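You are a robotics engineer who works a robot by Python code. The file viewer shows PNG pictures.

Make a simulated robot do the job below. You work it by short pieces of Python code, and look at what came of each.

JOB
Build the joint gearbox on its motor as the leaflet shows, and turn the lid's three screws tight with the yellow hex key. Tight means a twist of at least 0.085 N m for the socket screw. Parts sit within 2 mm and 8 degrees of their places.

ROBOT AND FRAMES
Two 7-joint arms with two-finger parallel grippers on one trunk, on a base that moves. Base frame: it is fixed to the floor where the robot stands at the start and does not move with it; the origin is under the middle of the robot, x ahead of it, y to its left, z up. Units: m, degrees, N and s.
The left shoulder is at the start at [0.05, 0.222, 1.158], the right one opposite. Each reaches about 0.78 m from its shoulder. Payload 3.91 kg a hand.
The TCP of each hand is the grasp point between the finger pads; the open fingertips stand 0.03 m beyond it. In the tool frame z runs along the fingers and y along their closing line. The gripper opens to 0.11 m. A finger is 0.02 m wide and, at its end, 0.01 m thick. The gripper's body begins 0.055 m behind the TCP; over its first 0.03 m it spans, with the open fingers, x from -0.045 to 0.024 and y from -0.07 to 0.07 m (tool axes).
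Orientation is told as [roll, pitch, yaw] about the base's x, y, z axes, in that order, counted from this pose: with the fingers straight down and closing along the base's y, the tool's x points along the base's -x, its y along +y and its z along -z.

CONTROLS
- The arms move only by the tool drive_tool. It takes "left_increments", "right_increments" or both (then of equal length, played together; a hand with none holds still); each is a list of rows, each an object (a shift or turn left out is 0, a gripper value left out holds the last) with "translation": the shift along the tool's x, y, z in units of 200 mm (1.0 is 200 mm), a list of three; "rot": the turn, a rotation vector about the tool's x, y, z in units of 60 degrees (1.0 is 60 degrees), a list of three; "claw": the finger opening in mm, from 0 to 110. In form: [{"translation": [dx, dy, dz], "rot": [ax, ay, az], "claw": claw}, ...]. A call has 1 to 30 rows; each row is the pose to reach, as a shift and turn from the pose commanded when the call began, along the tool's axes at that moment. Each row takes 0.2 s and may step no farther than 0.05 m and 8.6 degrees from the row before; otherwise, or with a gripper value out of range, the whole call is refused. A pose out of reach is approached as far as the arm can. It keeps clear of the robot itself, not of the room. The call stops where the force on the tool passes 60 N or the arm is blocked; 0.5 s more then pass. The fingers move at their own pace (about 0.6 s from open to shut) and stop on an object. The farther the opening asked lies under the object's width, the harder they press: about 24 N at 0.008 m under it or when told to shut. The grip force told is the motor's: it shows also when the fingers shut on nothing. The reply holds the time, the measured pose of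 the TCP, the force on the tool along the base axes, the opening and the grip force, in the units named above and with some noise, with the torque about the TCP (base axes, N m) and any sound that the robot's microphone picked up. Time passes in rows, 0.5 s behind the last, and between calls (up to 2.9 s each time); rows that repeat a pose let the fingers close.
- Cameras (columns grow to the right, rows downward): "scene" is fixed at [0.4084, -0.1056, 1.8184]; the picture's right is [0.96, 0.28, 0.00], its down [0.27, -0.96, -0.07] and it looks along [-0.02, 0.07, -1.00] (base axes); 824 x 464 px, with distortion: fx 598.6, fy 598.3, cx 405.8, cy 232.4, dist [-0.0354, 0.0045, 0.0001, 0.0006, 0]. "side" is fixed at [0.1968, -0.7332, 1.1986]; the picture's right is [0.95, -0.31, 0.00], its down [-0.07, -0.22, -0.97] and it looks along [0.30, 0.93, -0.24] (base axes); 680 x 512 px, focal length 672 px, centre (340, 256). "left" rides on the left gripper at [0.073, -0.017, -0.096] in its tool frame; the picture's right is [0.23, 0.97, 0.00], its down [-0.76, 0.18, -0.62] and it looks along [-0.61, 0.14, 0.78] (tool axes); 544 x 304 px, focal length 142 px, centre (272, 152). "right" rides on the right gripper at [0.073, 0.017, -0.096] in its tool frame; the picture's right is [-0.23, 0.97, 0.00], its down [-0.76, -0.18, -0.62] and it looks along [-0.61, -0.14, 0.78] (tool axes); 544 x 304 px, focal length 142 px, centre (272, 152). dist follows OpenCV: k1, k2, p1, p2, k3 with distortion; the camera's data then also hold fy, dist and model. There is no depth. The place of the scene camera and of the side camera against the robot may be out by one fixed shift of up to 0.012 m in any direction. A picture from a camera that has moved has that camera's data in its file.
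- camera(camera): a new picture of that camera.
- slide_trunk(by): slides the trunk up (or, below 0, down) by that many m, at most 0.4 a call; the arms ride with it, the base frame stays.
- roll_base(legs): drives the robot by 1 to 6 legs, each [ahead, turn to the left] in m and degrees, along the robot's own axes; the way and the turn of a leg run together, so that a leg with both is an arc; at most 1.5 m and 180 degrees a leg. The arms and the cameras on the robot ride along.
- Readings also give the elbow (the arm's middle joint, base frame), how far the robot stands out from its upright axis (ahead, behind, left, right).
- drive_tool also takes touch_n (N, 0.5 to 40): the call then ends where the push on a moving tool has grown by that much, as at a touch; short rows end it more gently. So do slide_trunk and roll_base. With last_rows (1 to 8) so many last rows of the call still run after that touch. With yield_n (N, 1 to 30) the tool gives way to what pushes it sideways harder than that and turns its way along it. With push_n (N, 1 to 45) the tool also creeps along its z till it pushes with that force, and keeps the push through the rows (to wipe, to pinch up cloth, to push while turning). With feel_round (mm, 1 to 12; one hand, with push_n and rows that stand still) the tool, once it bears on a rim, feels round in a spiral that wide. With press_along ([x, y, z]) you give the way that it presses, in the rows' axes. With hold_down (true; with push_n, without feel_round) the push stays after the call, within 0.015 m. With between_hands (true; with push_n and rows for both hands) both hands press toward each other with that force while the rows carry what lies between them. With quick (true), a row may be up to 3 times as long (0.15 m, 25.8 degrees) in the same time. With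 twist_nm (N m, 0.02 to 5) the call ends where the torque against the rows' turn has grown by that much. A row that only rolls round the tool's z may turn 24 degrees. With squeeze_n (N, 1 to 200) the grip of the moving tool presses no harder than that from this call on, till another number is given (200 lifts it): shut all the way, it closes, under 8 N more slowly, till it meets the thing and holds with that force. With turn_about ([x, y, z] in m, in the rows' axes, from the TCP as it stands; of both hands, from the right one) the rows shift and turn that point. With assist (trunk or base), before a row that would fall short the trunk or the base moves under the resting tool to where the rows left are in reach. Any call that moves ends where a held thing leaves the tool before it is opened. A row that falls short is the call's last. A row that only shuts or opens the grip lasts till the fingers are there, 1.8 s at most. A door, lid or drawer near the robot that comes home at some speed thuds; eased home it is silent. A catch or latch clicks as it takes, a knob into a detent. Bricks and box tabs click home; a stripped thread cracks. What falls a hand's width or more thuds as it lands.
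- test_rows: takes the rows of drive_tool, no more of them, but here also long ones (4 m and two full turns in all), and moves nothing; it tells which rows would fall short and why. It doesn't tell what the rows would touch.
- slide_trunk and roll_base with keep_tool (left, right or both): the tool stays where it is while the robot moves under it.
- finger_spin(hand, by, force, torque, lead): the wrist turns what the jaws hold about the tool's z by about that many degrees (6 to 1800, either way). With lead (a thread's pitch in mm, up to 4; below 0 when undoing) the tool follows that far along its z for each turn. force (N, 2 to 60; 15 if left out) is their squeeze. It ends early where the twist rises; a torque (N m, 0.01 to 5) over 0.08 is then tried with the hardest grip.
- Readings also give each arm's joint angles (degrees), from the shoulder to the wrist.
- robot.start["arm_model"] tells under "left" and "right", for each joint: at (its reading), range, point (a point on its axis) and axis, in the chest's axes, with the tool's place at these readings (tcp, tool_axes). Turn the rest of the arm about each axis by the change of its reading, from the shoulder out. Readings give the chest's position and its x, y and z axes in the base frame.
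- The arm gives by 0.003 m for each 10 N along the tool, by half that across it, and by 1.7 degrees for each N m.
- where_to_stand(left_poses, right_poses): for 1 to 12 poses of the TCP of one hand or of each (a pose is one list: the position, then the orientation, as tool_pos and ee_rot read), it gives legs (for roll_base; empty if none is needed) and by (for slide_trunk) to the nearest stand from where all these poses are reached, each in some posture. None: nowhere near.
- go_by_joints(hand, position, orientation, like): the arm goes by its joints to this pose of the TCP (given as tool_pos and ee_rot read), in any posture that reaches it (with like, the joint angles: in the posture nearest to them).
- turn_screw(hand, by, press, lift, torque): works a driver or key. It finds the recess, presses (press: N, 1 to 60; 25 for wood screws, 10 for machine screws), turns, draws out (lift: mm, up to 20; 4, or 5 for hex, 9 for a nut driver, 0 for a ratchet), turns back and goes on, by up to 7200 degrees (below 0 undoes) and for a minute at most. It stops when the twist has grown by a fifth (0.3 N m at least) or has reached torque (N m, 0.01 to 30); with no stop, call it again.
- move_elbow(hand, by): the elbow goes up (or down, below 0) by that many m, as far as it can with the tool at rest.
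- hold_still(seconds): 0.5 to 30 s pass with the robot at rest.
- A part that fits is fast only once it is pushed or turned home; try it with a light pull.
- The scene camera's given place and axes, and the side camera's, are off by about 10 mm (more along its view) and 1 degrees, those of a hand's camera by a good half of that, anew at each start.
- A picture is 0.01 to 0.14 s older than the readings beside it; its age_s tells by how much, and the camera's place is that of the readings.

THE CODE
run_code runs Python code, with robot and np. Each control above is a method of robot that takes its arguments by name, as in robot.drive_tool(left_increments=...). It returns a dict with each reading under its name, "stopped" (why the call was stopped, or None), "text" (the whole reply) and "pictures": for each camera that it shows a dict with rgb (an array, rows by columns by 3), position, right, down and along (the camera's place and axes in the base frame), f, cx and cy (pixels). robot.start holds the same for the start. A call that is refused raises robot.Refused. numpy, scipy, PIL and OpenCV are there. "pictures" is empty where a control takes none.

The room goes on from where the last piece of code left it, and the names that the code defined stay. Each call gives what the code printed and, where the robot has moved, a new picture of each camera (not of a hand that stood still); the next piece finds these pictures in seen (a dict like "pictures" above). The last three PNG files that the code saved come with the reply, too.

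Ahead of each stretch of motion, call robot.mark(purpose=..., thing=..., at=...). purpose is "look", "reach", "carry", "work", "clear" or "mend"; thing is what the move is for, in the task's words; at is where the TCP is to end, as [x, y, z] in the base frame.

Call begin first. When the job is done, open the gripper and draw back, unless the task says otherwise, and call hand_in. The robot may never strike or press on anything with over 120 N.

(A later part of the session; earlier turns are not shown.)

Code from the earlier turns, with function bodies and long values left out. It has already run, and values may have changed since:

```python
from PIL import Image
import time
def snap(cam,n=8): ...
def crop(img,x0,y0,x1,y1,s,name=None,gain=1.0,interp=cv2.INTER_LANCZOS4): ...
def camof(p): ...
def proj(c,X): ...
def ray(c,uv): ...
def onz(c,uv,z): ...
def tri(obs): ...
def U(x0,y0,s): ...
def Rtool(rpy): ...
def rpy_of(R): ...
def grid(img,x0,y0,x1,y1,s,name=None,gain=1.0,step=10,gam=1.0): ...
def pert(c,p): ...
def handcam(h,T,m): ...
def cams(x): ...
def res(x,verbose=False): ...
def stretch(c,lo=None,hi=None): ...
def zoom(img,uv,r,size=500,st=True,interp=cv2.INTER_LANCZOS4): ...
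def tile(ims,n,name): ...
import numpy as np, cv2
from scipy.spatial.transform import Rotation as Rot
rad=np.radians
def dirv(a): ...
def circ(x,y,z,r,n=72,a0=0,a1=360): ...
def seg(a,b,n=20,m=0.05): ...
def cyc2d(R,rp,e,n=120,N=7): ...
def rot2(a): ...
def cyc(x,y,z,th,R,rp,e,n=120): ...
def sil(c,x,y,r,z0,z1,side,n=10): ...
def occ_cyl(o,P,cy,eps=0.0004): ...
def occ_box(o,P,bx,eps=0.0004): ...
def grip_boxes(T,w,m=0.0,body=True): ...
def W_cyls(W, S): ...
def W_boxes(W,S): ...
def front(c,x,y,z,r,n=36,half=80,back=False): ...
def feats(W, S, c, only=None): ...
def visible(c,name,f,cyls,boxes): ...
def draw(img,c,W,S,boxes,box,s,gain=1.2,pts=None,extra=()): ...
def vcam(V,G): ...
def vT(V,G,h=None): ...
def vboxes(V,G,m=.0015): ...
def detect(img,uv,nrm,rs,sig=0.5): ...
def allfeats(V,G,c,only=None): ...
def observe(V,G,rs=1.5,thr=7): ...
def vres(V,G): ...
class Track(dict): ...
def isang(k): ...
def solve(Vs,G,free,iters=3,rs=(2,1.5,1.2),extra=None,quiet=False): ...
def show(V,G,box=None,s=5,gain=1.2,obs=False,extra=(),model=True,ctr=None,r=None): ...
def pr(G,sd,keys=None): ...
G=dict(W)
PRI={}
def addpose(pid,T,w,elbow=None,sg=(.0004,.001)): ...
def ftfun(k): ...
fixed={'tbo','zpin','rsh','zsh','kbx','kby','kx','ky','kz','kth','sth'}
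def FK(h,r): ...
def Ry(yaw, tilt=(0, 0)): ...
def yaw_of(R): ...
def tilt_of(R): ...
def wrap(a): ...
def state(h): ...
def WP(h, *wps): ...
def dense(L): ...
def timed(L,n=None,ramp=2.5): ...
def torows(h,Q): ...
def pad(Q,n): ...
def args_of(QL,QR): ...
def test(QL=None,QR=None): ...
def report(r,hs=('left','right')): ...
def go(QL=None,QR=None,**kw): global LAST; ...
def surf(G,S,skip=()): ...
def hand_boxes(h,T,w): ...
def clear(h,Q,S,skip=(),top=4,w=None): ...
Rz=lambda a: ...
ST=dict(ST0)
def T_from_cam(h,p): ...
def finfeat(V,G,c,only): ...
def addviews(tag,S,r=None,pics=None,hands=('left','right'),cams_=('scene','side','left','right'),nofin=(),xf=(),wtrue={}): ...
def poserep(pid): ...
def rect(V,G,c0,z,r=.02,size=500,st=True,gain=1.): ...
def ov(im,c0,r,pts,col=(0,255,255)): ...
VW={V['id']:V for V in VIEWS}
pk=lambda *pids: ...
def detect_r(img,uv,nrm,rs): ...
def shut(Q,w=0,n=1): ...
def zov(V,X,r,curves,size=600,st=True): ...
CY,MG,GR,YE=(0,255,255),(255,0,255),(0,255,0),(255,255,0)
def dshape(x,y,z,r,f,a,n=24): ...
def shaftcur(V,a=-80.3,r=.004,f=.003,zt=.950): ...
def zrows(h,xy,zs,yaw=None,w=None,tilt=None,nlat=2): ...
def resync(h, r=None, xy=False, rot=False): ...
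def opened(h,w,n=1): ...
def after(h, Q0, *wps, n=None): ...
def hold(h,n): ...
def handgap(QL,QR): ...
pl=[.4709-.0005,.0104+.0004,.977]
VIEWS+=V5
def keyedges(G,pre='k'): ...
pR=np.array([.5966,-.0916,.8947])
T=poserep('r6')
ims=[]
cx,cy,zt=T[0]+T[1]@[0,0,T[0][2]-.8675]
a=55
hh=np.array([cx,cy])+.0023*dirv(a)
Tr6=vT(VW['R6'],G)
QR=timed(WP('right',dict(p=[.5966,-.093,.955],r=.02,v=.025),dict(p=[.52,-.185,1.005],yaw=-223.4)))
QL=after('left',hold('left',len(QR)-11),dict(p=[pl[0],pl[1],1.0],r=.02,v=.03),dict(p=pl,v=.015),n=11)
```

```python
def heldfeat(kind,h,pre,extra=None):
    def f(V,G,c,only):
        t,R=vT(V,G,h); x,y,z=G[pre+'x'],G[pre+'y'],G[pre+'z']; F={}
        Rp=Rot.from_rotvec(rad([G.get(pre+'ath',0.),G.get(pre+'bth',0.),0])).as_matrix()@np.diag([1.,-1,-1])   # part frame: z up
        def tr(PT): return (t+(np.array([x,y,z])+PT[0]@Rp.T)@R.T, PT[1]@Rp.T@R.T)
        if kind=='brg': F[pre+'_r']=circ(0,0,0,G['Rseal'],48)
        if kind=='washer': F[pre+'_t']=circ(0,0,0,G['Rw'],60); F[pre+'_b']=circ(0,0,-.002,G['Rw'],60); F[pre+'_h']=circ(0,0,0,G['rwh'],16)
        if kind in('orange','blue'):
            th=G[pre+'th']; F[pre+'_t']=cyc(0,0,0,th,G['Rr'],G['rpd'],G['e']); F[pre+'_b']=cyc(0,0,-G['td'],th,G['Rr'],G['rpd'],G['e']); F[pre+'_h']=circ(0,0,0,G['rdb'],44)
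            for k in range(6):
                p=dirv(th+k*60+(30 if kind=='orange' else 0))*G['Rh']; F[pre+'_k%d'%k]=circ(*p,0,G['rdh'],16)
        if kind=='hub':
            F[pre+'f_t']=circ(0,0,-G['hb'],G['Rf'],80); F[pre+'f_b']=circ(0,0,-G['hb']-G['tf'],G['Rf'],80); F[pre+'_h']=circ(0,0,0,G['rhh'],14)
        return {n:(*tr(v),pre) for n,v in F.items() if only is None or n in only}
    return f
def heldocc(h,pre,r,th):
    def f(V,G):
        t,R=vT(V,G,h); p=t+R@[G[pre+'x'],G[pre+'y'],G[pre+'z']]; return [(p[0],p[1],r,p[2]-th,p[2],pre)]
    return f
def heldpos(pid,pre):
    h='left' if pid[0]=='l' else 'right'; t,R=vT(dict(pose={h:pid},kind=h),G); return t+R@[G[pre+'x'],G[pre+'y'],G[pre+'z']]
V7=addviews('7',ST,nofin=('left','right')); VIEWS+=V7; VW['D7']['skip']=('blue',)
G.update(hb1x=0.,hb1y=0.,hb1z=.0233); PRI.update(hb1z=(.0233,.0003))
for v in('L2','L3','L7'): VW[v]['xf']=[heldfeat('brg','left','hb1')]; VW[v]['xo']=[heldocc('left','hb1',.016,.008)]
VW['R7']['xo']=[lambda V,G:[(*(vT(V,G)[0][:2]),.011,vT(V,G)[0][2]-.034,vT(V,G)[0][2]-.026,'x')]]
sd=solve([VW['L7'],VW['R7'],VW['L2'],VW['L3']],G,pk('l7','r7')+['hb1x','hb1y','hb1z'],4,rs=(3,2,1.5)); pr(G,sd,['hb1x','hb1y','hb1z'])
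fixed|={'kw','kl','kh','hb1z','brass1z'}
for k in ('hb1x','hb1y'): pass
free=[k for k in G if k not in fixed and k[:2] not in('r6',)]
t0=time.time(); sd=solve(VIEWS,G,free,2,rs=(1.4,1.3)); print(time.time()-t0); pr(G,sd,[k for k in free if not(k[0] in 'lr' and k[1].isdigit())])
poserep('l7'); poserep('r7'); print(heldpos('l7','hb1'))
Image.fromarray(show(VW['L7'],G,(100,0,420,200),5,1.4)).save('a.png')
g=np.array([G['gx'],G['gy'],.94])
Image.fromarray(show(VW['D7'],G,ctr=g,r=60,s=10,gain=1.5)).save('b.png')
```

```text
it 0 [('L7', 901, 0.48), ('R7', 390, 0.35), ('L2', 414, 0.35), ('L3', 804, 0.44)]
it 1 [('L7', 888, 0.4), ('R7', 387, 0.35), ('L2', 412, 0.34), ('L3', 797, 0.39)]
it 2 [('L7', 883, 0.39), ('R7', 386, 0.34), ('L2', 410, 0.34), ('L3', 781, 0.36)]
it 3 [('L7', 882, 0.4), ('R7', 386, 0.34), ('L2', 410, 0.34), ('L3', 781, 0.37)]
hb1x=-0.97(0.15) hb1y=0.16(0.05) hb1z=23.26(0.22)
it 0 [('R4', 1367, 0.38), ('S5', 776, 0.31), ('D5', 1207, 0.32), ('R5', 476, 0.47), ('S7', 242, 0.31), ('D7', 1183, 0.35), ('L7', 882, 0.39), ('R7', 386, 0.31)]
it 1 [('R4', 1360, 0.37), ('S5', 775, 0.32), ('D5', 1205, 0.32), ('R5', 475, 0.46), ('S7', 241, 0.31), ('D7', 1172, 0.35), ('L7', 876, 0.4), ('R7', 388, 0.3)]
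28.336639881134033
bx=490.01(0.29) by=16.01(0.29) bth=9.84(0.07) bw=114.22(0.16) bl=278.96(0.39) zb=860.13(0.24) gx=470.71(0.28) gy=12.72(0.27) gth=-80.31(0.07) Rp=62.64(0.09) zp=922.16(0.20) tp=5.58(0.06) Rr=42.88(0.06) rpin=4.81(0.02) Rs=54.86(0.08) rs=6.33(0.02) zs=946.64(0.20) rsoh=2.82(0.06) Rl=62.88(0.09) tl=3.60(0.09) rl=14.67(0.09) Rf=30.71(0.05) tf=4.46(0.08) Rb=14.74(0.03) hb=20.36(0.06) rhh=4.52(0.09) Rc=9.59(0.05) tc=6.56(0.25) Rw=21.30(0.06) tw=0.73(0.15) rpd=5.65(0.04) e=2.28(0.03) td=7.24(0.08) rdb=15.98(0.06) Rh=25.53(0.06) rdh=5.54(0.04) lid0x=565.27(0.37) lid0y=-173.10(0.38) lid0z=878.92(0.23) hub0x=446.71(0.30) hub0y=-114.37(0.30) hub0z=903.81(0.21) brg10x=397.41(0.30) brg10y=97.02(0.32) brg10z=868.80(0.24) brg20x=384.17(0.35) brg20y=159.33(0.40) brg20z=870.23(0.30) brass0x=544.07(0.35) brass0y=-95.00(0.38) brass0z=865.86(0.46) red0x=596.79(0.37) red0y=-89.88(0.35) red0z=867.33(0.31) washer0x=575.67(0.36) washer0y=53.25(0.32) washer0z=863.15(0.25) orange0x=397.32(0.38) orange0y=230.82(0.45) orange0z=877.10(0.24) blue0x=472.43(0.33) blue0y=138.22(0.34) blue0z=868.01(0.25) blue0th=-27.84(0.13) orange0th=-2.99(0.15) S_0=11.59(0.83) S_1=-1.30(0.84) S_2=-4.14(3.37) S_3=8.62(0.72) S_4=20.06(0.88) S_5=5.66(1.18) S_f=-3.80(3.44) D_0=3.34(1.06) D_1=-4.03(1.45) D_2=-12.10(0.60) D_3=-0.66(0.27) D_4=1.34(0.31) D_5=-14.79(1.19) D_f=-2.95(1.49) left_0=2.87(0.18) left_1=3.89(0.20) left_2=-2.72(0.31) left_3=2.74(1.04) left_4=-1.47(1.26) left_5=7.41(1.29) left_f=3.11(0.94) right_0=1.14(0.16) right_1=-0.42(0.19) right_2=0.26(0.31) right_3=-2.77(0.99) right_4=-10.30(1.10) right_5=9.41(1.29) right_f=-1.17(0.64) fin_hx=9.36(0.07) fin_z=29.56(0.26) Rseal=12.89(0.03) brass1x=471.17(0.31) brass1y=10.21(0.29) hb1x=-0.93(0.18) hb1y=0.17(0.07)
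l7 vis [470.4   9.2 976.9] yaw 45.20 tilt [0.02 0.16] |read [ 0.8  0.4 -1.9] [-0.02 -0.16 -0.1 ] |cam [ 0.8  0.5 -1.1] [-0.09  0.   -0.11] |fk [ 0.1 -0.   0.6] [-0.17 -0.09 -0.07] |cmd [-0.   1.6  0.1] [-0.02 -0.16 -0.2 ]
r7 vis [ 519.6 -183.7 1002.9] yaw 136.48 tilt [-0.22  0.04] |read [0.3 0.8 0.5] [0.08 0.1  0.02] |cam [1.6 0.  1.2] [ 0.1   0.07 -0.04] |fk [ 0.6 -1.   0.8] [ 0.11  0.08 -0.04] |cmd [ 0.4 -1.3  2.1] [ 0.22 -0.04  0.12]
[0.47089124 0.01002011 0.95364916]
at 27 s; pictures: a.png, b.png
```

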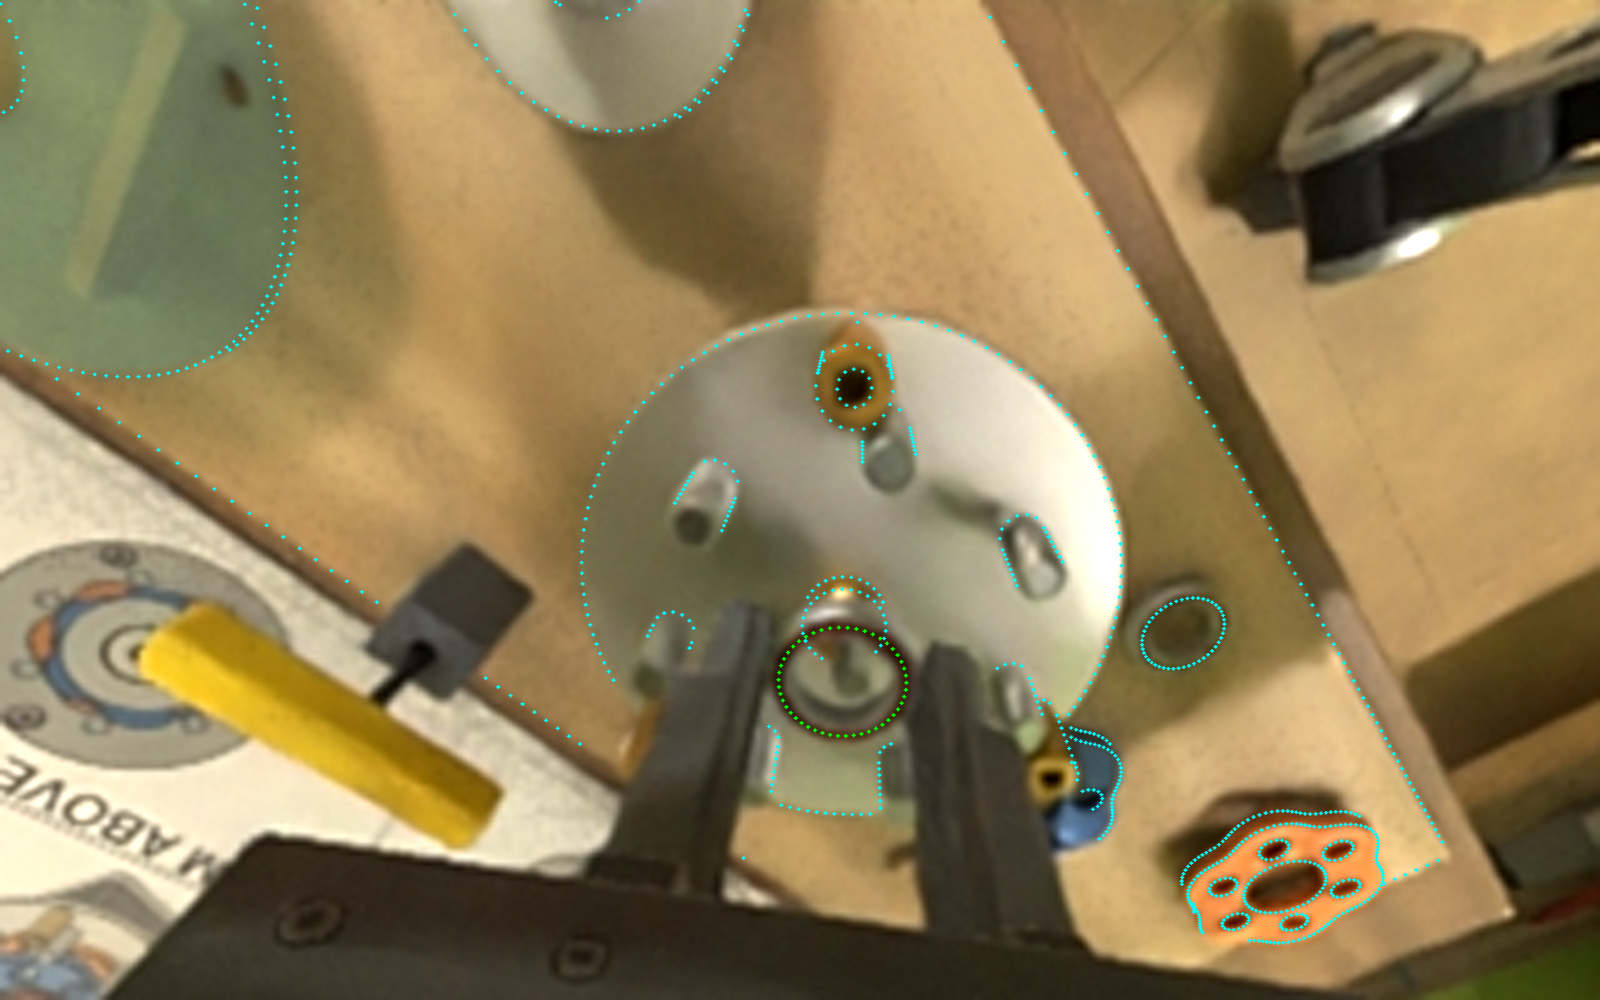

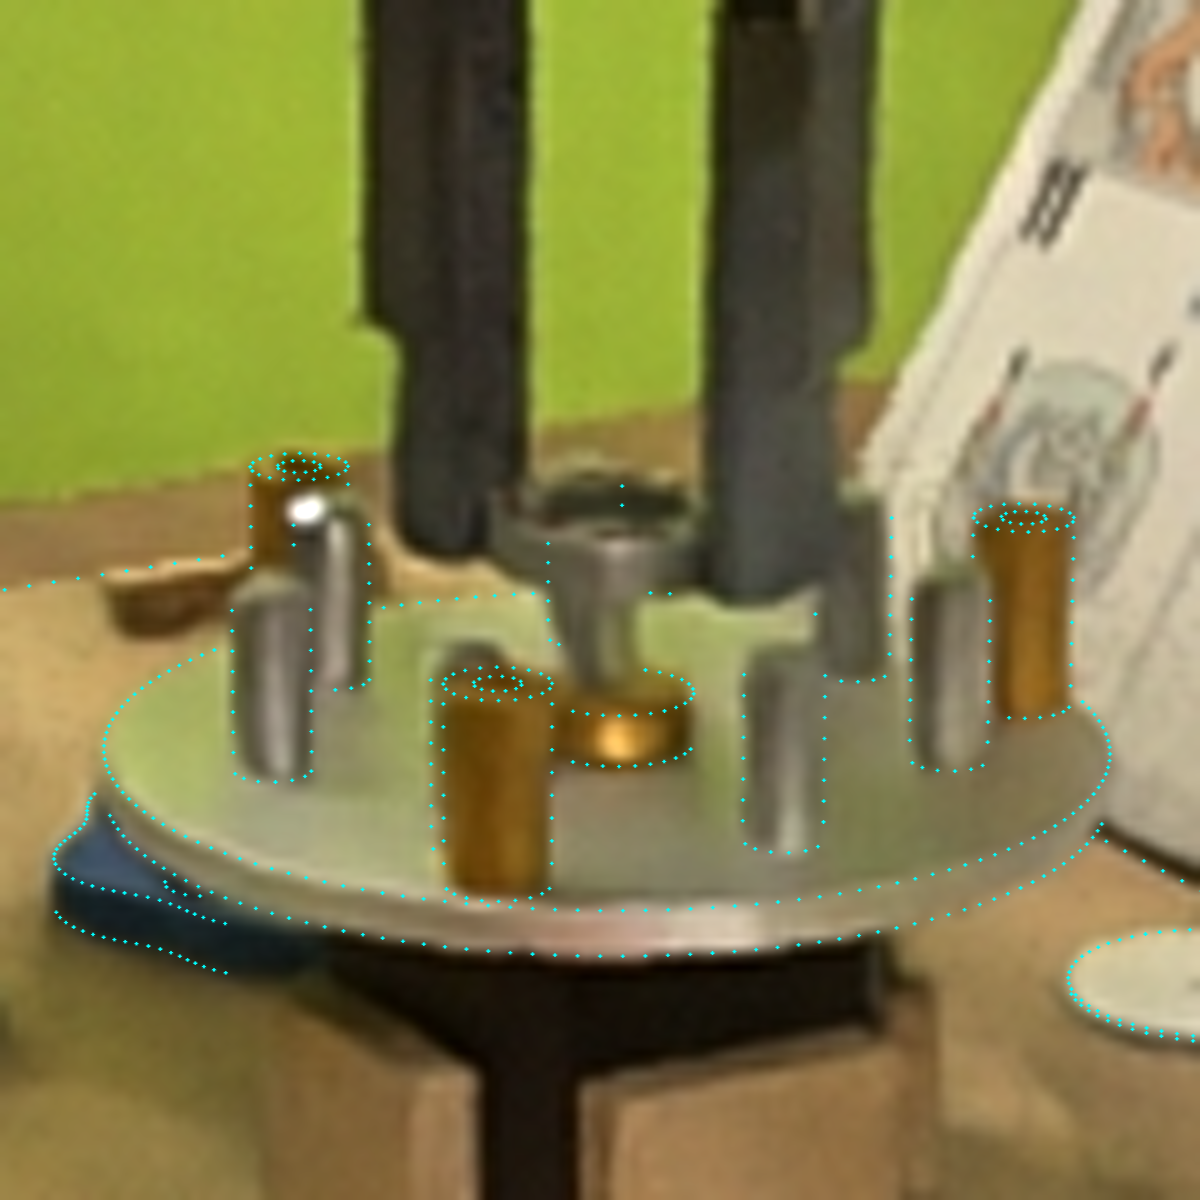

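```python
s=state('left'); xy=s[:2]+[.0003,.0002]
zs=[.974,.970,.9665,.964,.9625,.961,.9595,.958,.9565,.955,.954,.9532]
robot.mark(purpose='carry',thing='first bearing onto the brass cam',at=[*xy.tolist(),.954])
r=go(zrows('left',xy,zs),None,touch_n=6)
if r['stopped']: resync('left')
```

```text
t 29.4 stopped: None
left pos [0.471  0.0107 0.9542] rpy [-0.1, 0.3, 45.2] F [-0.4, -0.1, 0.3] M [-0.03, 0.02, 0.01] w 0.031 g 13.4 | meas-cmd [ 0.3 -0.3  1. ] [-0.28  0.14  0.2 ] fk-cmd [ 0.6 -0.3  1.5] q [89.5, 13.2, -92.6, 81.1, -90.0, 87.2, -67.0]
  > left joints allow a turn about the tool's z of: [100.0, -240.0]
at 29 s; pictures: scene, left, side
```

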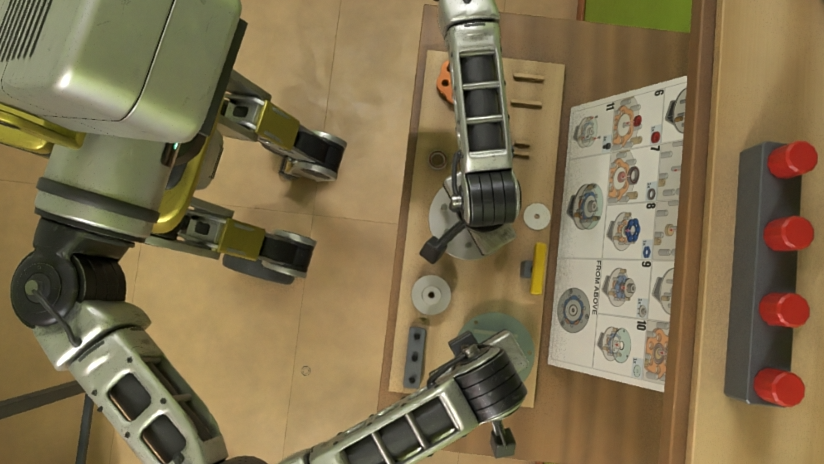

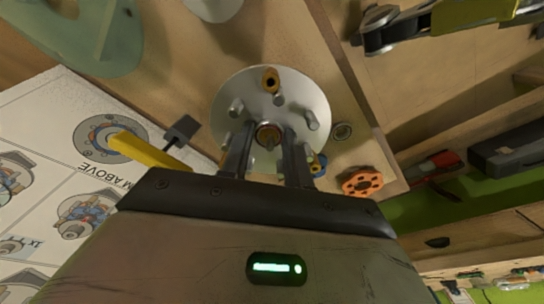

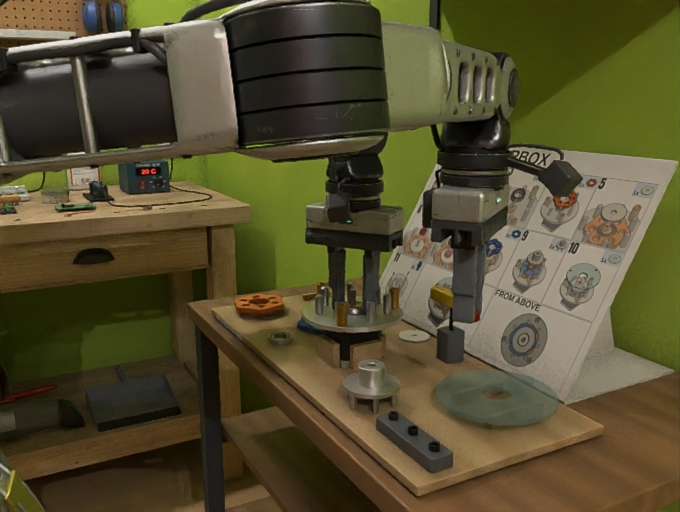

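```python
V8=addviews('8',ST,hands=('left',),cams_=('left','side'),nofin=('left',)); VW['L8']['xf']=[heldfeat('brg','left','hb1')]; VW['L8']['xo']=[heldocc('left','hb1',.016,.008)]; VW['L8']['skip']=('brass',); VIEWS+=[VW['L8']]
sd=solve([VW['L8']],G,pk('l8'),3,rs=(3,2,1.5)); poserep('l8'); hp=heldpos('l8','hb1'); print(hp)
tile([zov(VW['L8'],hp,26,[]),zov(VW['D8'],hp,30,[(circ(hp[0],hp[1],G['zp'],.016,40)[0],CY)])],2,'a.png')
# plan of disc grips, in the gearbox's own frame (mm)
import matplotlib
matplotlib.use('Agg')
import matplotlib.pyplot as plt
def gripplan(kind,a,v0,open_=2.):
    e=G['e']*1e3; c=np.array([e if kind=='orange' else -e,0]); Pd=cyc2d(G['Rr']*1e3,G['rpd']*1e3,e,720)[0]@rot2(0 if kind=='orange' else 30).T+c
    u,v=dirv(a),dirv(a+90); U_,V_=Pd@u,Pd@v; m=np.abs(V_-v0)<=10
    i1=np.argmax(np.where(m,U_,-99)); i2=np.argmin(np.where(m,U_,99)); u1,u2=U_[i1],U_[i2]
    obs=[(dirv(k*360/7)*G['Rr']*1e3,4.9) for k in range(7)]+[(dirv(G['sth']+k*120)*G['Rs']*1e3,6.3) for k in range(3)]; d=99
    for p,r in obs:
        for lo,hi in((u1-1,u1+10+open_),(u2-10-open_,u2+1)):
            e_=np.maximum([lo-p@u,v0-10-p@v],[p@u-hi,p@v-v0-10]); d=min(d,np.linalg.norm(np.maximum(e_,0))+min(e_.max(),0)-r)
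    return d,u1,u2,V_[i1]-v0,V_[i2]-v0,c@v-v0
for kind in('orange','blue'):
    R_=[(gripplan(kind,a,v0),a,v0) for a in np.arange(0,180,1.) for v0 in np.arange(-16,16.1,.5)]
    best={}
    for r_,a,v0 in R_:
        if a not in best or r_[0]>best[a][0][0]: best[a]=(r_,v0)
    for a,(r_,v0) in best.items():
        if r_[0]>1.5: print(kind,a,v0,np.round(r_,1))
```

```text
it 0 [('L8', 774, 0.44)]
it 1 [('L8', 769, 0.39)]
it 2 [('L8', 765, 0.39)]
l8 vis [471.1  10.2 954.3] yaw 45.18 tilt [-0.05  0.18] |read [-0.1  0.5 -0.1] [-0.24 -0.04  0.02] |cam [-1.   0.7 -1.2] [-0.04 -0.09 -0.  ] |fk [0.2 0.5 0.4] [-0.02 -0.15 -0.09] |cmd [-0.4  0.8 -1.1] [ 0.05 -0.18 -0.18]
[0.47154123 0.01095463 0.9310509 ]
Traceback (most recent call last):
  File "code32", line 6, in <module>
    import matplotlib
ModuleNotFoundError: No module named 'matplotlib'
at 29 s; pictures: a.png
```

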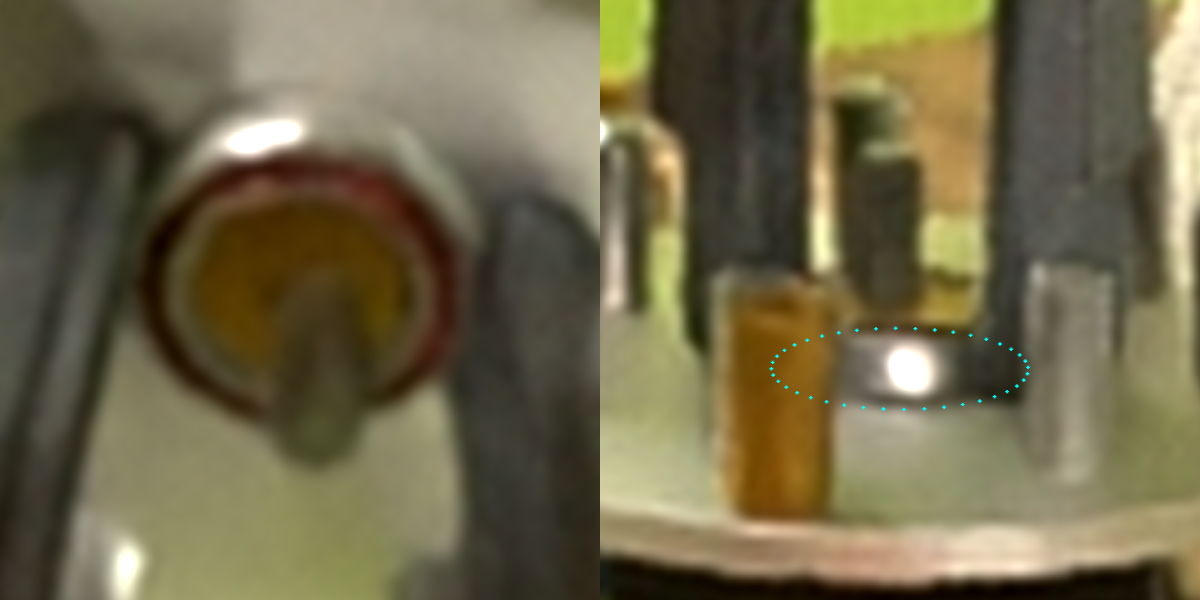

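```python
_PD={}
def gripplan(kind,a,v0,open_=2.):
    e=G['e']*1e3; c=np.array([e if kind=='orange' else -e,0])
    if kind not in _PD: _PD[kind]=cyc2d(G['Rr']*1e3,G['rpd']*1e3,e,720)[0]@rot2(0 if kind=='orange' else 30).T+c
    Pd=_PD[kind]
    u,v=dirv(a),dirv(a+90); U_,V_=Pd@u,Pd@v; m=np.abs(V_-v0)<=10
    i1=np.argmax(np.where(m,U_,-99)); i2=np.argmin(np.where(m,U_,99)); u1,u2=U_[i1],U_[i2]
    obs=[(dirv(k*360/7)*G['Rr']*1e3,4.9) for k in range(7)]+[(dirv(G['sth']+k*120)*G['Rs']*1e3,6.3) for k in range(3)]; d=99
    for p,r in obs:
        for lo,hi in((u1-1,u1+10+open_),(u2-10-open_,u2+1)):
            e_=np.maximum([lo-p@u,v0-10-p@v],[p@u-hi,p@v-v0-10]); d=min(d,np.linalg.norm(np.maximum(e_,0))+min(e_.max(),0)-r)
    return d,u1,u2,V_[i1]-v0,V_[i2]-v0,c@v-v0
for kind in('orange','blue'):
    R_=[(gripplan(kind,a,v0),a,v0) for a in np.arange(0,180,1.) for v0 in np.arange(-16,16.1,.5)]
    best={}
    for r_,a,v0 in R_:
        if a not in best or r_[0]>best[a][0][0]: best[a]=(r_,v0)
    for a,(r_,v0) in best.items():
        if r_[0]>.5: print(kind,a,v0,np.round(r_,1))
```

```text
orange 9.0 9.0 [  0.5  40.3 -34.1  -1.1  -9.8  -9.4]
orange 10.0 9.0 [  1.1  40.4 -34.3  -1.8  -9.8  -9.4]
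orange 11.0 8.5 [  1.8  40.5 -34.8  -1.6  -9.8  -8.9]
orange 12.0 9.0 [  2.3  40.6 -34.9  -2.5 -10.   -9.5]
orange 13.0 9.5 [  2.2  40.7 -34.9  -3.3  -9.9 -10. ]
orange 14.0 10.0 [  2.1  40.8 -34.9  -4.2  -9.7 -10.6]
orange 15.0 11.0 [  2.1  40.9 -34.8  -5.9  -9.9 -11.6]
orange 16.0 11.0 [  1.5  41.  -35.   -6.2  -9.8 -11.6]
orange 17.0 10.5 [  1.1  41.1 -35.5  -6.1  -9.8 -11.2]
orange 18.0 10.0 [  0.6  41.2 -35.9  -5.9  -9.9 -10.7]
orange 33.0 -10.0 [  0.5  41.4 -37.6   7.5   9.7   8.8]
orange 34.0 -10.0 [  1.3  41.3 -37.6   7.1   9.9   8.7]
orange 35.0 -10.0 [  2.   41.3 -37.5   6.8   9.8   8.7]
orange 36.0 -10.0 [  2.7  41.2 -37.5   6.4   9.7   8.7]
orange 37.0 -10.0 [  3.4  41.2 -37.4   5.7   9.6   8.6]
orange 38.0 -9.5 [  3.3  41.1 -37.4   4.9   9.8   8.1]
orange 39.0 -9.0 [  3.1  41.  -37.4   4.    9.9   7.6]
orange 40.0 -9.0 [  2.3  40.9 -37.3   3.7   9.9   7.5]
orange 41.0 -9.0 [  1.6  40.8 -37.2   3.    9.8   7.5]
orange 42.0 -9.0 [  0.9  40.7 -37.1   2.7   9.7   7.5]
orange 112.0 9.0 [  0.9  34.7 -38.7  -9.9  -2.5 -11.1]
orange 113.0 9.0 [  1.7  34.5 -38.6  -9.9  -2.2 -11.1]
orange 114.0 9.0 [  2.4  34.3 -38.5   1.8  -1.9 -11.1]
orange 115.0 9.0 [  3.1  34.5 -38.3   1.8  -1.6 -11.1]
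orange 116.0 8.5 [  2.9  34.6 -38.2   2.   -0.7 -10.6]
orange 117.0 8.5 [  2.2  34.8 -38.1   1.7  -0.4 -10.5]
orange 118.0 9.0 [  1.5  35.  -37.9   1.   -0.3 -11. ]
orange 119.0 9.0 [  0.9  35.2 -37.8   0.7   0.1 -11. ]
orange 142.0 -12.0 [  0.5  37.  -41.1   9.8   7.4  10.6]
orange 143.0 -12.0 [  1.4  37.1 -41.2   9.8   7.7  10.6]
orange 144.0 -11.5 [  1.8  37.3 -41.2   9.8   7.9  10.2]
orange 145.0 -10.5 [  1.7  37.5 -41.3  10.    7.3   9.2]
orange 146.0 -10.0 [  1.3  37.6 -41.3   9.9   7.1   8.7]
orange 147.0 -10.0 [  0.5  37.6 -41.4   9.7   7.5   8.8]
orange 165.0 8.0 [  1.1  35.9 -40.9  -9.8  -2.9  -8.6]
orange 166.0 8.0 [  1.8  35.7 -40.8  -9.8  -2.2  -8.6]
orange 167.0 8.0 [  2.5  35.4 -40.7  -9.8  -1.8  -8.5]
orange 168.0 8.0 [  2.   35.2 -40.6  -9.8  -1.5  -8.5]
orange 169.0 8.0 [  1.3  35.  -40.5  -9.9  -1.1  -8.4]
orange 170.0 8.5 [  0.6  34.6 -40.4  -9.8  -1.3  -8.9]
blue 8.0 10.0 [  1.1  36.8 -41.5  -9.9  -6.5  -9.7]
blue 9.0 10.5 [  1.6  36.6 -41.5 -10.   -6.6 -10.1]
blue 10.0 11.5 [  1.7  36.1 -41.4 -10.   -7.3 -11.1]
blue 11.0 12.0 [  1.3  35.7 -41.3  -9.8  -7.1 -11.6]
blue 12.0 12.0 [  0.5  35.5 -41.2  -9.8  -6.7 -11.5]
blue 35.0 -9.0 [  0.7  33.5 -39.2  -2.6   0.8  10.3]
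blue 36.0 -9.0 [  1.3  33.5 -39.4   9.8   1.1  10.3]
blue 37.0 -8.5 [  2.   33.9 -39.5   9.9   1.    9.9]
blue 38.0 -8.5 [  2.7  34.1 -39.7   9.9   1.3   9.9]
blue 39.0 -9.0 [  3.1  34.2 -39.8   9.8   2.2  10.4]
blue 40.0 -9.5 [  3.   34.3 -39.9  10.    3.3  11. ]
blue 41.0 -9.5 [  2.4  34.5 -40.    9.9   3.7  11. ]
blue 42.0 -9.5 [  1.6  34.8 -40.1   9.9   4.   11. ]
blue 43.0 -9.5 [  0.9  35.  -40.2   9.8   4.4  11.1]
blue 112.0 9.0 [  0.9  40.1 -38.4  -3.7  -9.7  -6.9]
blue 113.0 9.0 [  1.7  40.2 -38.4  -4.   -9.8  -6.9]
blue 114.0 9.0 [  2.4  40.3 -38.5  -4.7  -9.1  -6.9]
blue 115.0 9.0 [  3.1  40.4 -38.5  -5.   -8.8  -6.9]
blue 116.0 9.5 [  3.5  40.5 -38.5  -5.8  -9.1  -7.4]
blue 117.0 9.5 [  3.2  40.5 -38.4  -6.2  -8.8  -7.5]
blue 118.0 9.5 [  2.5  40.6 -38.4  -6.9  -8.1  -7.5]
blue 119.0 10.0 [  1.7  40.6 -38.4  -7.7  -8.3  -8. ]
blue 120.0 10.0 [  1.   40.7 -38.4  -8.   -8.   -8. ]
blue 137.0 -9.5 [  0.9  40.2 -35.    4.4   9.8  11.1]
blue 138.0 -9.5 [  1.6  40.1 -34.8   4.    9.9  11. ]
blue 139.0 -9.5 [  2.1  40.  -34.5   3.7   9.9  11. ]
blue 140.0 -10.0 [  2.6  39.9 -34.1   3.8   9.9  11.5]
blue 141.0 -9.0 [  2.7  39.8 -34.2   2.2   9.8  10.4]
blue 142.0 -8.5 [  2.7  39.7 -34.1   1.3   9.9   9.9]
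blue 143.0 -8.5 [  2.   39.5 -33.9   1.    9.9   9.9]
blue 144.0 -9.0 [  1.3  39.4 -33.5   1.1   9.8  10.3]
blue 145.0 -9.0 [  0.7  39.2 -33.5   0.8  -2.6  10.3]
blue 165.0 8.0 [  1.1  40.9 -36.2  -1.7  -9.9  -7.4]
blue 166.0 8.0 [  1.8  41.  -36.4  -2.  -10.   -7.4]
blue 167.0 8.0 [  2.5  41.1 -36.4  -2.4  -9.7  -7.5]
blue 168.0 8.0 [  2.   41.2 -36.6  -2.7  -9.8  -7.5]
blue 169.0 8.0 [  1.3  41.3 -36.7  -3.1  -9.8  -7.6]
blue 170.0 8.0 [  0.5  41.4 -36.8  -3.8  -9.9  -7.6]
at 29 s; pictures: none, as the robot has not moved
```

```python
G.update(brg21x=.4713,brg21y=.0105,brg21z=G['zp']+.0087); ST['brg2']='brg21'; ST['brass']=None
yawP=G['gth']+116+90; yawK=yawP+(G['orange0th']-G['gth'])%60-60; print(yawP,yawK)
off=lambda yaw:-.0008*dirv(yaw-90)+.01055*dirv(yaw)
pk_=np.r_[np.array([G['orange0x'],G['orange0y']])+off(yawK),.922]
pc=pk_+[-.0004,.0008,0]
QL=after('left',opened('left',39),dict(z=.995,r=.015,v=.025),dict(p=[pc[0]+.004,pc[1]-.01,.985],yaw=yawK,w=88,r=.04),dict(p=pc,v=.025))
print(len(QL),clear('left',QL,ST,('brg2',)),handgap(QL,hold('right',1)))
robot.mark(purpose='reach',thing='orange disc (after letting go of the bearing)',at=pc.tolist())
r=go(QL,None)
```

```text
125.69315637346084 83.0119885044453
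14 [('plate', 1.0, 'row', 0, 'box', 0), ('pin1', 4.2, 'row', 0, 'box', 4), ('pin4', 4.2, 'row', 0, 'box', 1), ('shaft', 13.5, 'row', 3, 'box', 3)] [42, 42, 42, 48, 73, 102, 135, 164, 192, 222, 241, 247, 250, 252]
t 32.9 stopped: None
left pos [0.3953 0.2426 0.9226] rpy [-0.2, 0.0, 83.0] F [0.1, 0.0, -0.2] M [0.01, -0.01, -0.04] w 0.088 g 0.0 | meas-cmd [-2.1  0.4  0.6] [-0.02 -0.2  -0.01] fk-cmd [-1.   0.6  2.2] q [84.8, 59.2, -94.4, 114.4, -96.2, 83.0, -41.3]
  > left joints allow a turn about the tool's z of: [130.0, -210.0]
at 33 s; pictures: scene, left, side
```

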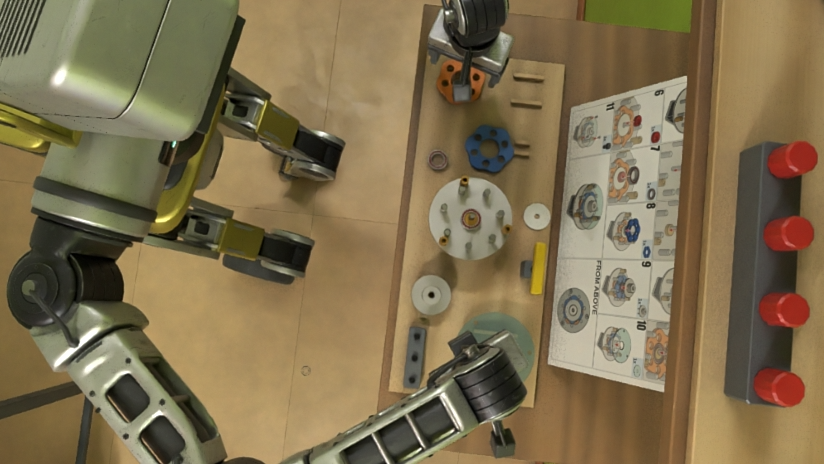

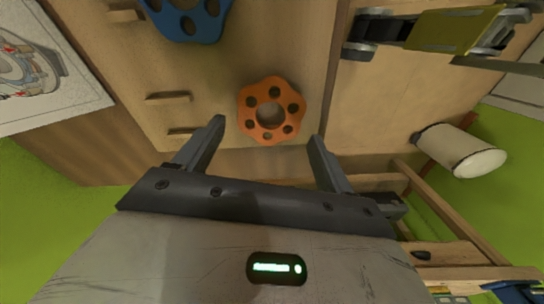

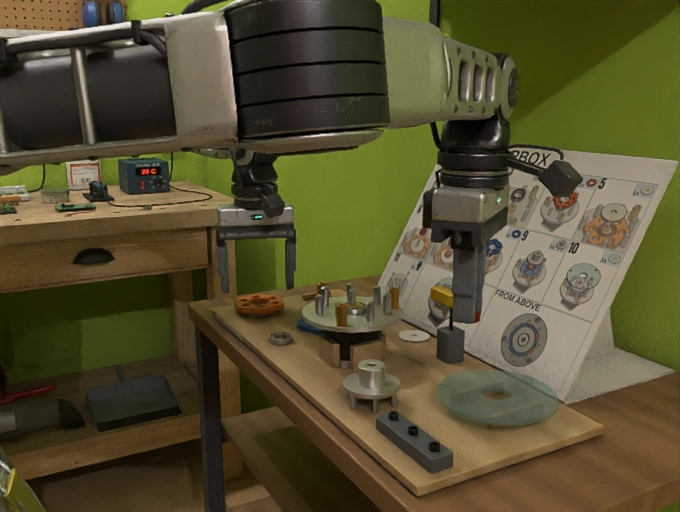

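```python
V9=addviews('9',ST,hands=('left',)); VIEWS+=V9; VW['D9']['skip']=('blue',)
sd=solve([VW['L9']],G,pk('l9'),3,rs=(3,2,1.5))
fixed|={'brg21z'}
free=[k for k in G if k not in fixed and k[:2] not in('r6',)]
sd=solve(VIEWS,G,free,2,rs=(1.4,1.3)); pr(G,sd,'gx gy gth zp zb e Rr rpd td orange0x orange0y orange0z orange0th brg21x brg21y blue0x blue0y blue0z blue0th'.split())
T=poserep('l9')
Image.fromarray(show(VW['L9'],G,(120,0,380,180),6,1.5)).save('a.png')
g=np.array([G['gx'],G['gy'],.93])
Image.fromarray(show(VW['S9'],G,ctr=g,r=48,s=11,gain=1.2)).save('b.png')
```

```text
it 0 [('L9', 434, 0.48)]
it 1 [('L9', 485, 0.44)]
it 2 [('L9', 484, 0.43)]
it 0 [('S7', 242, 0.3), ('D7', 1186, 0.35), ('L7', 876, 0.39), ('R7', 390, 0.3), ('L8', 762, 0.38), ('S9', 945, 0.3), ('D9', 1243, 0.35), ('L9', 484, 0.38)]
it 1 [('S7', 242, 0.3), ('D7', 1176, 0.35), ('L7', 865, 0.39), ('R7', 384, 0.31), ('L8', 751, 0.4), ('S9', 942, 0.3), ('D9', 1237, 0.35), ('L9', 483, 0.38)]
gx=470.53(0.26) gy=12.88(0.25) gth=-80.22(0.06) zp=922.80(0.13) zb=860.75(0.17) e=2.31(0.03) Rr=42.88(0.06) rpd=5.65(0.03) td=7.24(0.07) orange0x=396.85(0.34) orange0y=230.86(0.41) orange0z=877.72(0.16) orange0th=-2.94(0.12) brg21x=471.16(0.28) brg21y=11.28(0.28) blue0x=472.09(0.30) blue0y=138.37(0.31) blue0z=868.59(0.17) blue0th=-27.78(0.11)
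l9 vis [397.8 241.1 924.5] yaw 82.98 tilt [-0.11  0.09] |read [-2.5  1.5 -1.9] [ 0.09 -0.28  0.02] |cam [-1.2  1.3 -2.4] [ 0.16 -0.27 -0.05] |fk [-1.4  1.7 -0.3] [ 0.12 -0.19  0.04] |cmd [-0.4  1.1 -2.5] [ 0.11 -0.09  0.03]
at 33 s; pictures: a.png, b.png
```

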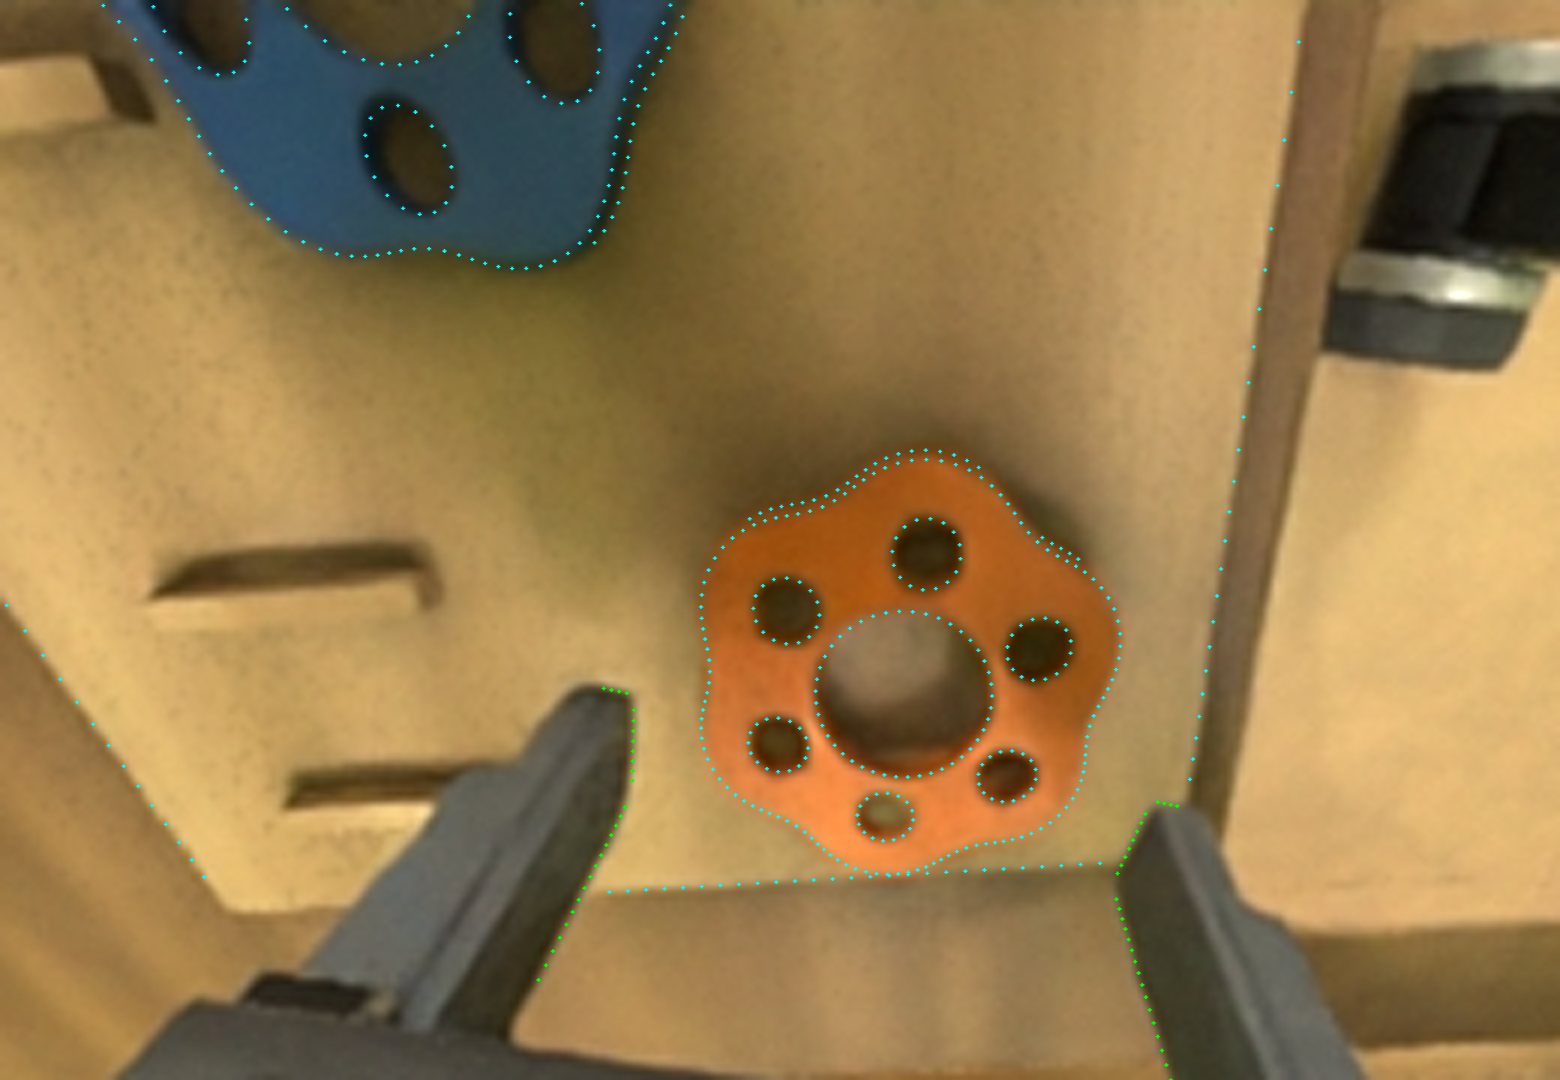

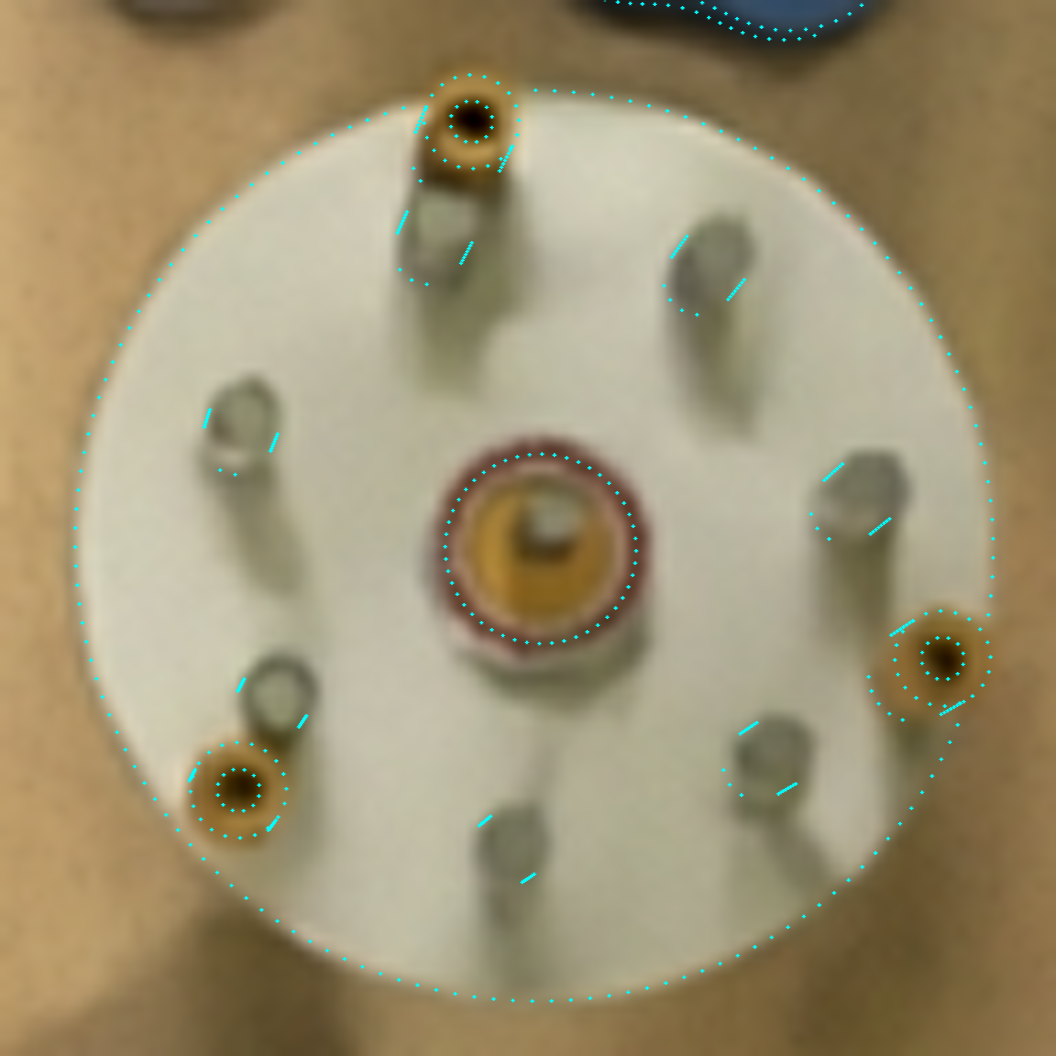

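```python
yawK=G['gth']+116+90+(G['orange0th']-G['gth'])%60-60
pv=np.array([G['orange0x'],G['orange0y']])+off(yawK); s=state('left')
pc=np.r_[s[:2]+pv-T[0][:2],.9002]; print(pc,yawK)
QL=timed(WP('left',dict(p=pc,yaw=yawK,w=80,v=.011)),4)
robot.mark(purpose='reach',thing='orange disc',at=pc.tolist())
r=go(shut(QL,50),None,squeeze_n=20)
```

```text
[0.39693256 0.24248277 0.9002    ] 83.05838847381841
t 34.6 stopped: None
left pos [0.3963 0.2427 0.9006] rpy [-0.2, 0.0, 83.0] F [-0.4, 0.4, 0.1] M [-0.01, -0.01, -0.01] w 0.0726 g 19.0 | meas-cmd [-0.6  0.2  0.4] [-0.02 -0.2  -0.06] fk-cmd [ 0.1 -0.3  1.1] q [84.0, 58.4, -97.8, 113.4, -98.1, 79.4, -41.1]
  > left joints allow a turn about the tool's z of: [130.0, -210.0]
at 35 s; pictures: scene, left, side
```

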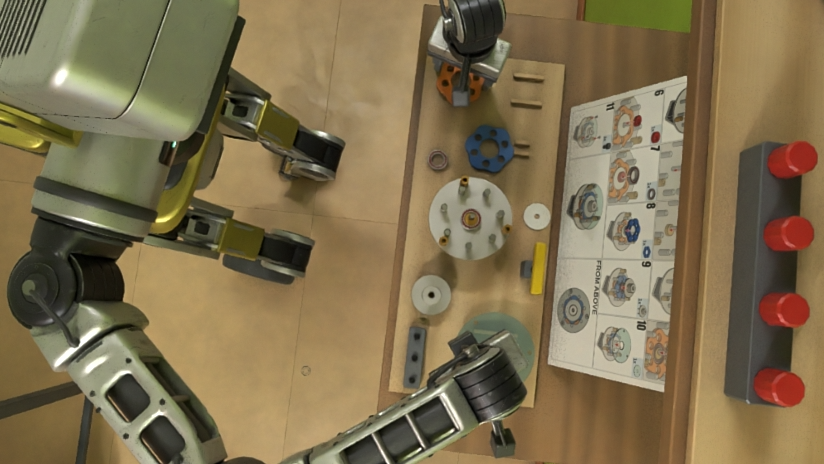

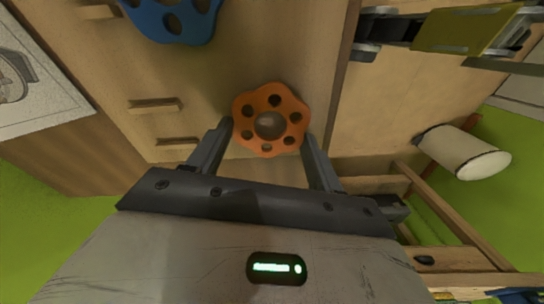

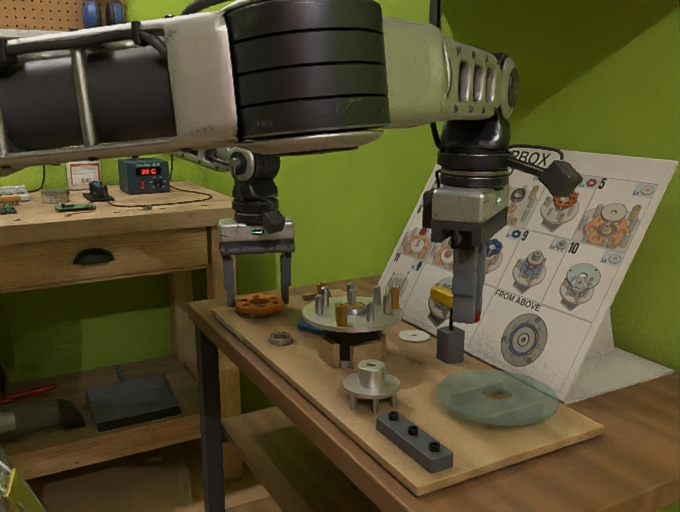

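```python
ST['orange']=None
V10=addviews('10',ST,hands=('left',),cams_=('left','side'),nofin=('left',))
def sethold(pre,T,p,th=None):
    q=T[1].T@(np.array(p)-T[0]); G[pre+'x'],G[pre+'y'],G[pre+'z']=q
    if th is not None: G[pre+'th']=th-yaw_of(T[1])-180   # part frame x = tool x, z up
    G[pre+'ath']=G[pre+'bth']=0.; PRI[pre+'ath']=PRI[pre+'bth']=(0,1.)
T=vT(VW['L10'],G); sethold('ho',T,[G['orange0x'],G['orange0y'],G['orange0z']],G['orange0th'])
for V in V10: V['xf']=[heldfeat('orange','left','ho')]; V['xo']=[heldocc('left','ho',.039,.008)]
VW['D10']['skip']=('blue','ho_k')
hk=lambda pre:[pre+k for k in('x','y','z','th','ath','bth')]
def zfix(pid,pre,z,sg=.0002): return lambda G:np.array([(heldpos(pid,pre)[2]-z)/sg])
sd=solve(V10,G,pk('l10')+hk('ho'),4,rs=(3,2,1.5),extra=zfix('l10','ho',G['orange0z'])); pr(G,sd,hk('ho')); T=poserep('l10'); print(heldpos('l10','ho'),(G['hoth']+180+yaw_of(T[1])))
Image.fromarray(show(VW['L10'],G,(120,0,380,180),5,1.5)).save('a.png')
def target_for(pre,xy,yaw):
    R=Ry(yaw); return np.array(xy)-(R@[G[pre+'x'],G[pre+'y'],G[pre+'z']])[:2]
yawP=120+wrap((G['gth']-180-G['hoth']-120)*6)/6
oc=np.array([G['gx'],G['gy']])+.0022*dirv(G['gth']); print(yawP,oc,target_for('ho',oc,yawP))
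```

```text
it 0 [('D10', 1273, 0.4), ('L10', 344, 0.41)]
it 1 [('D10', 1252, 0.37), ('L10', 390, 0.36)]
it 2 [('D10', 1221, 0.35), ('L10', 387, 0.35)]
it 3 [('D10', 1220, 0.36), ('L10', 387, 0.36)]
hox=10.09(0.10) hoy=-0.47(0.07) hoz=23.93(0.15) hoth=-266.24(0.22) hoath=-0.05(0.22) hobth=-0.63(0.17)
l10 vis [397.9 241.  901.6] yaw 82.90 tilt [-0.11  0.13] |read [-1.6  1.7 -1. ] [ 0.09 -0.33  0.1 ] |cam [-0.6  1.  -1.3] [ 0.15 -0.21  0.05] |fk [-0.9  1.2 -0.3] [ 0.05 -0.15  0.04] |cmd [-0.9  1.5 -1.4] [ 0.11 -0.13  0.15]
[0.39702442 0.23085662 0.87774114] -3.340292781740004
126.0189419241342 [0.47090163 0.0107119 ] [0.46458419 0.01859623]
at 35 s; pictures: a.png
```

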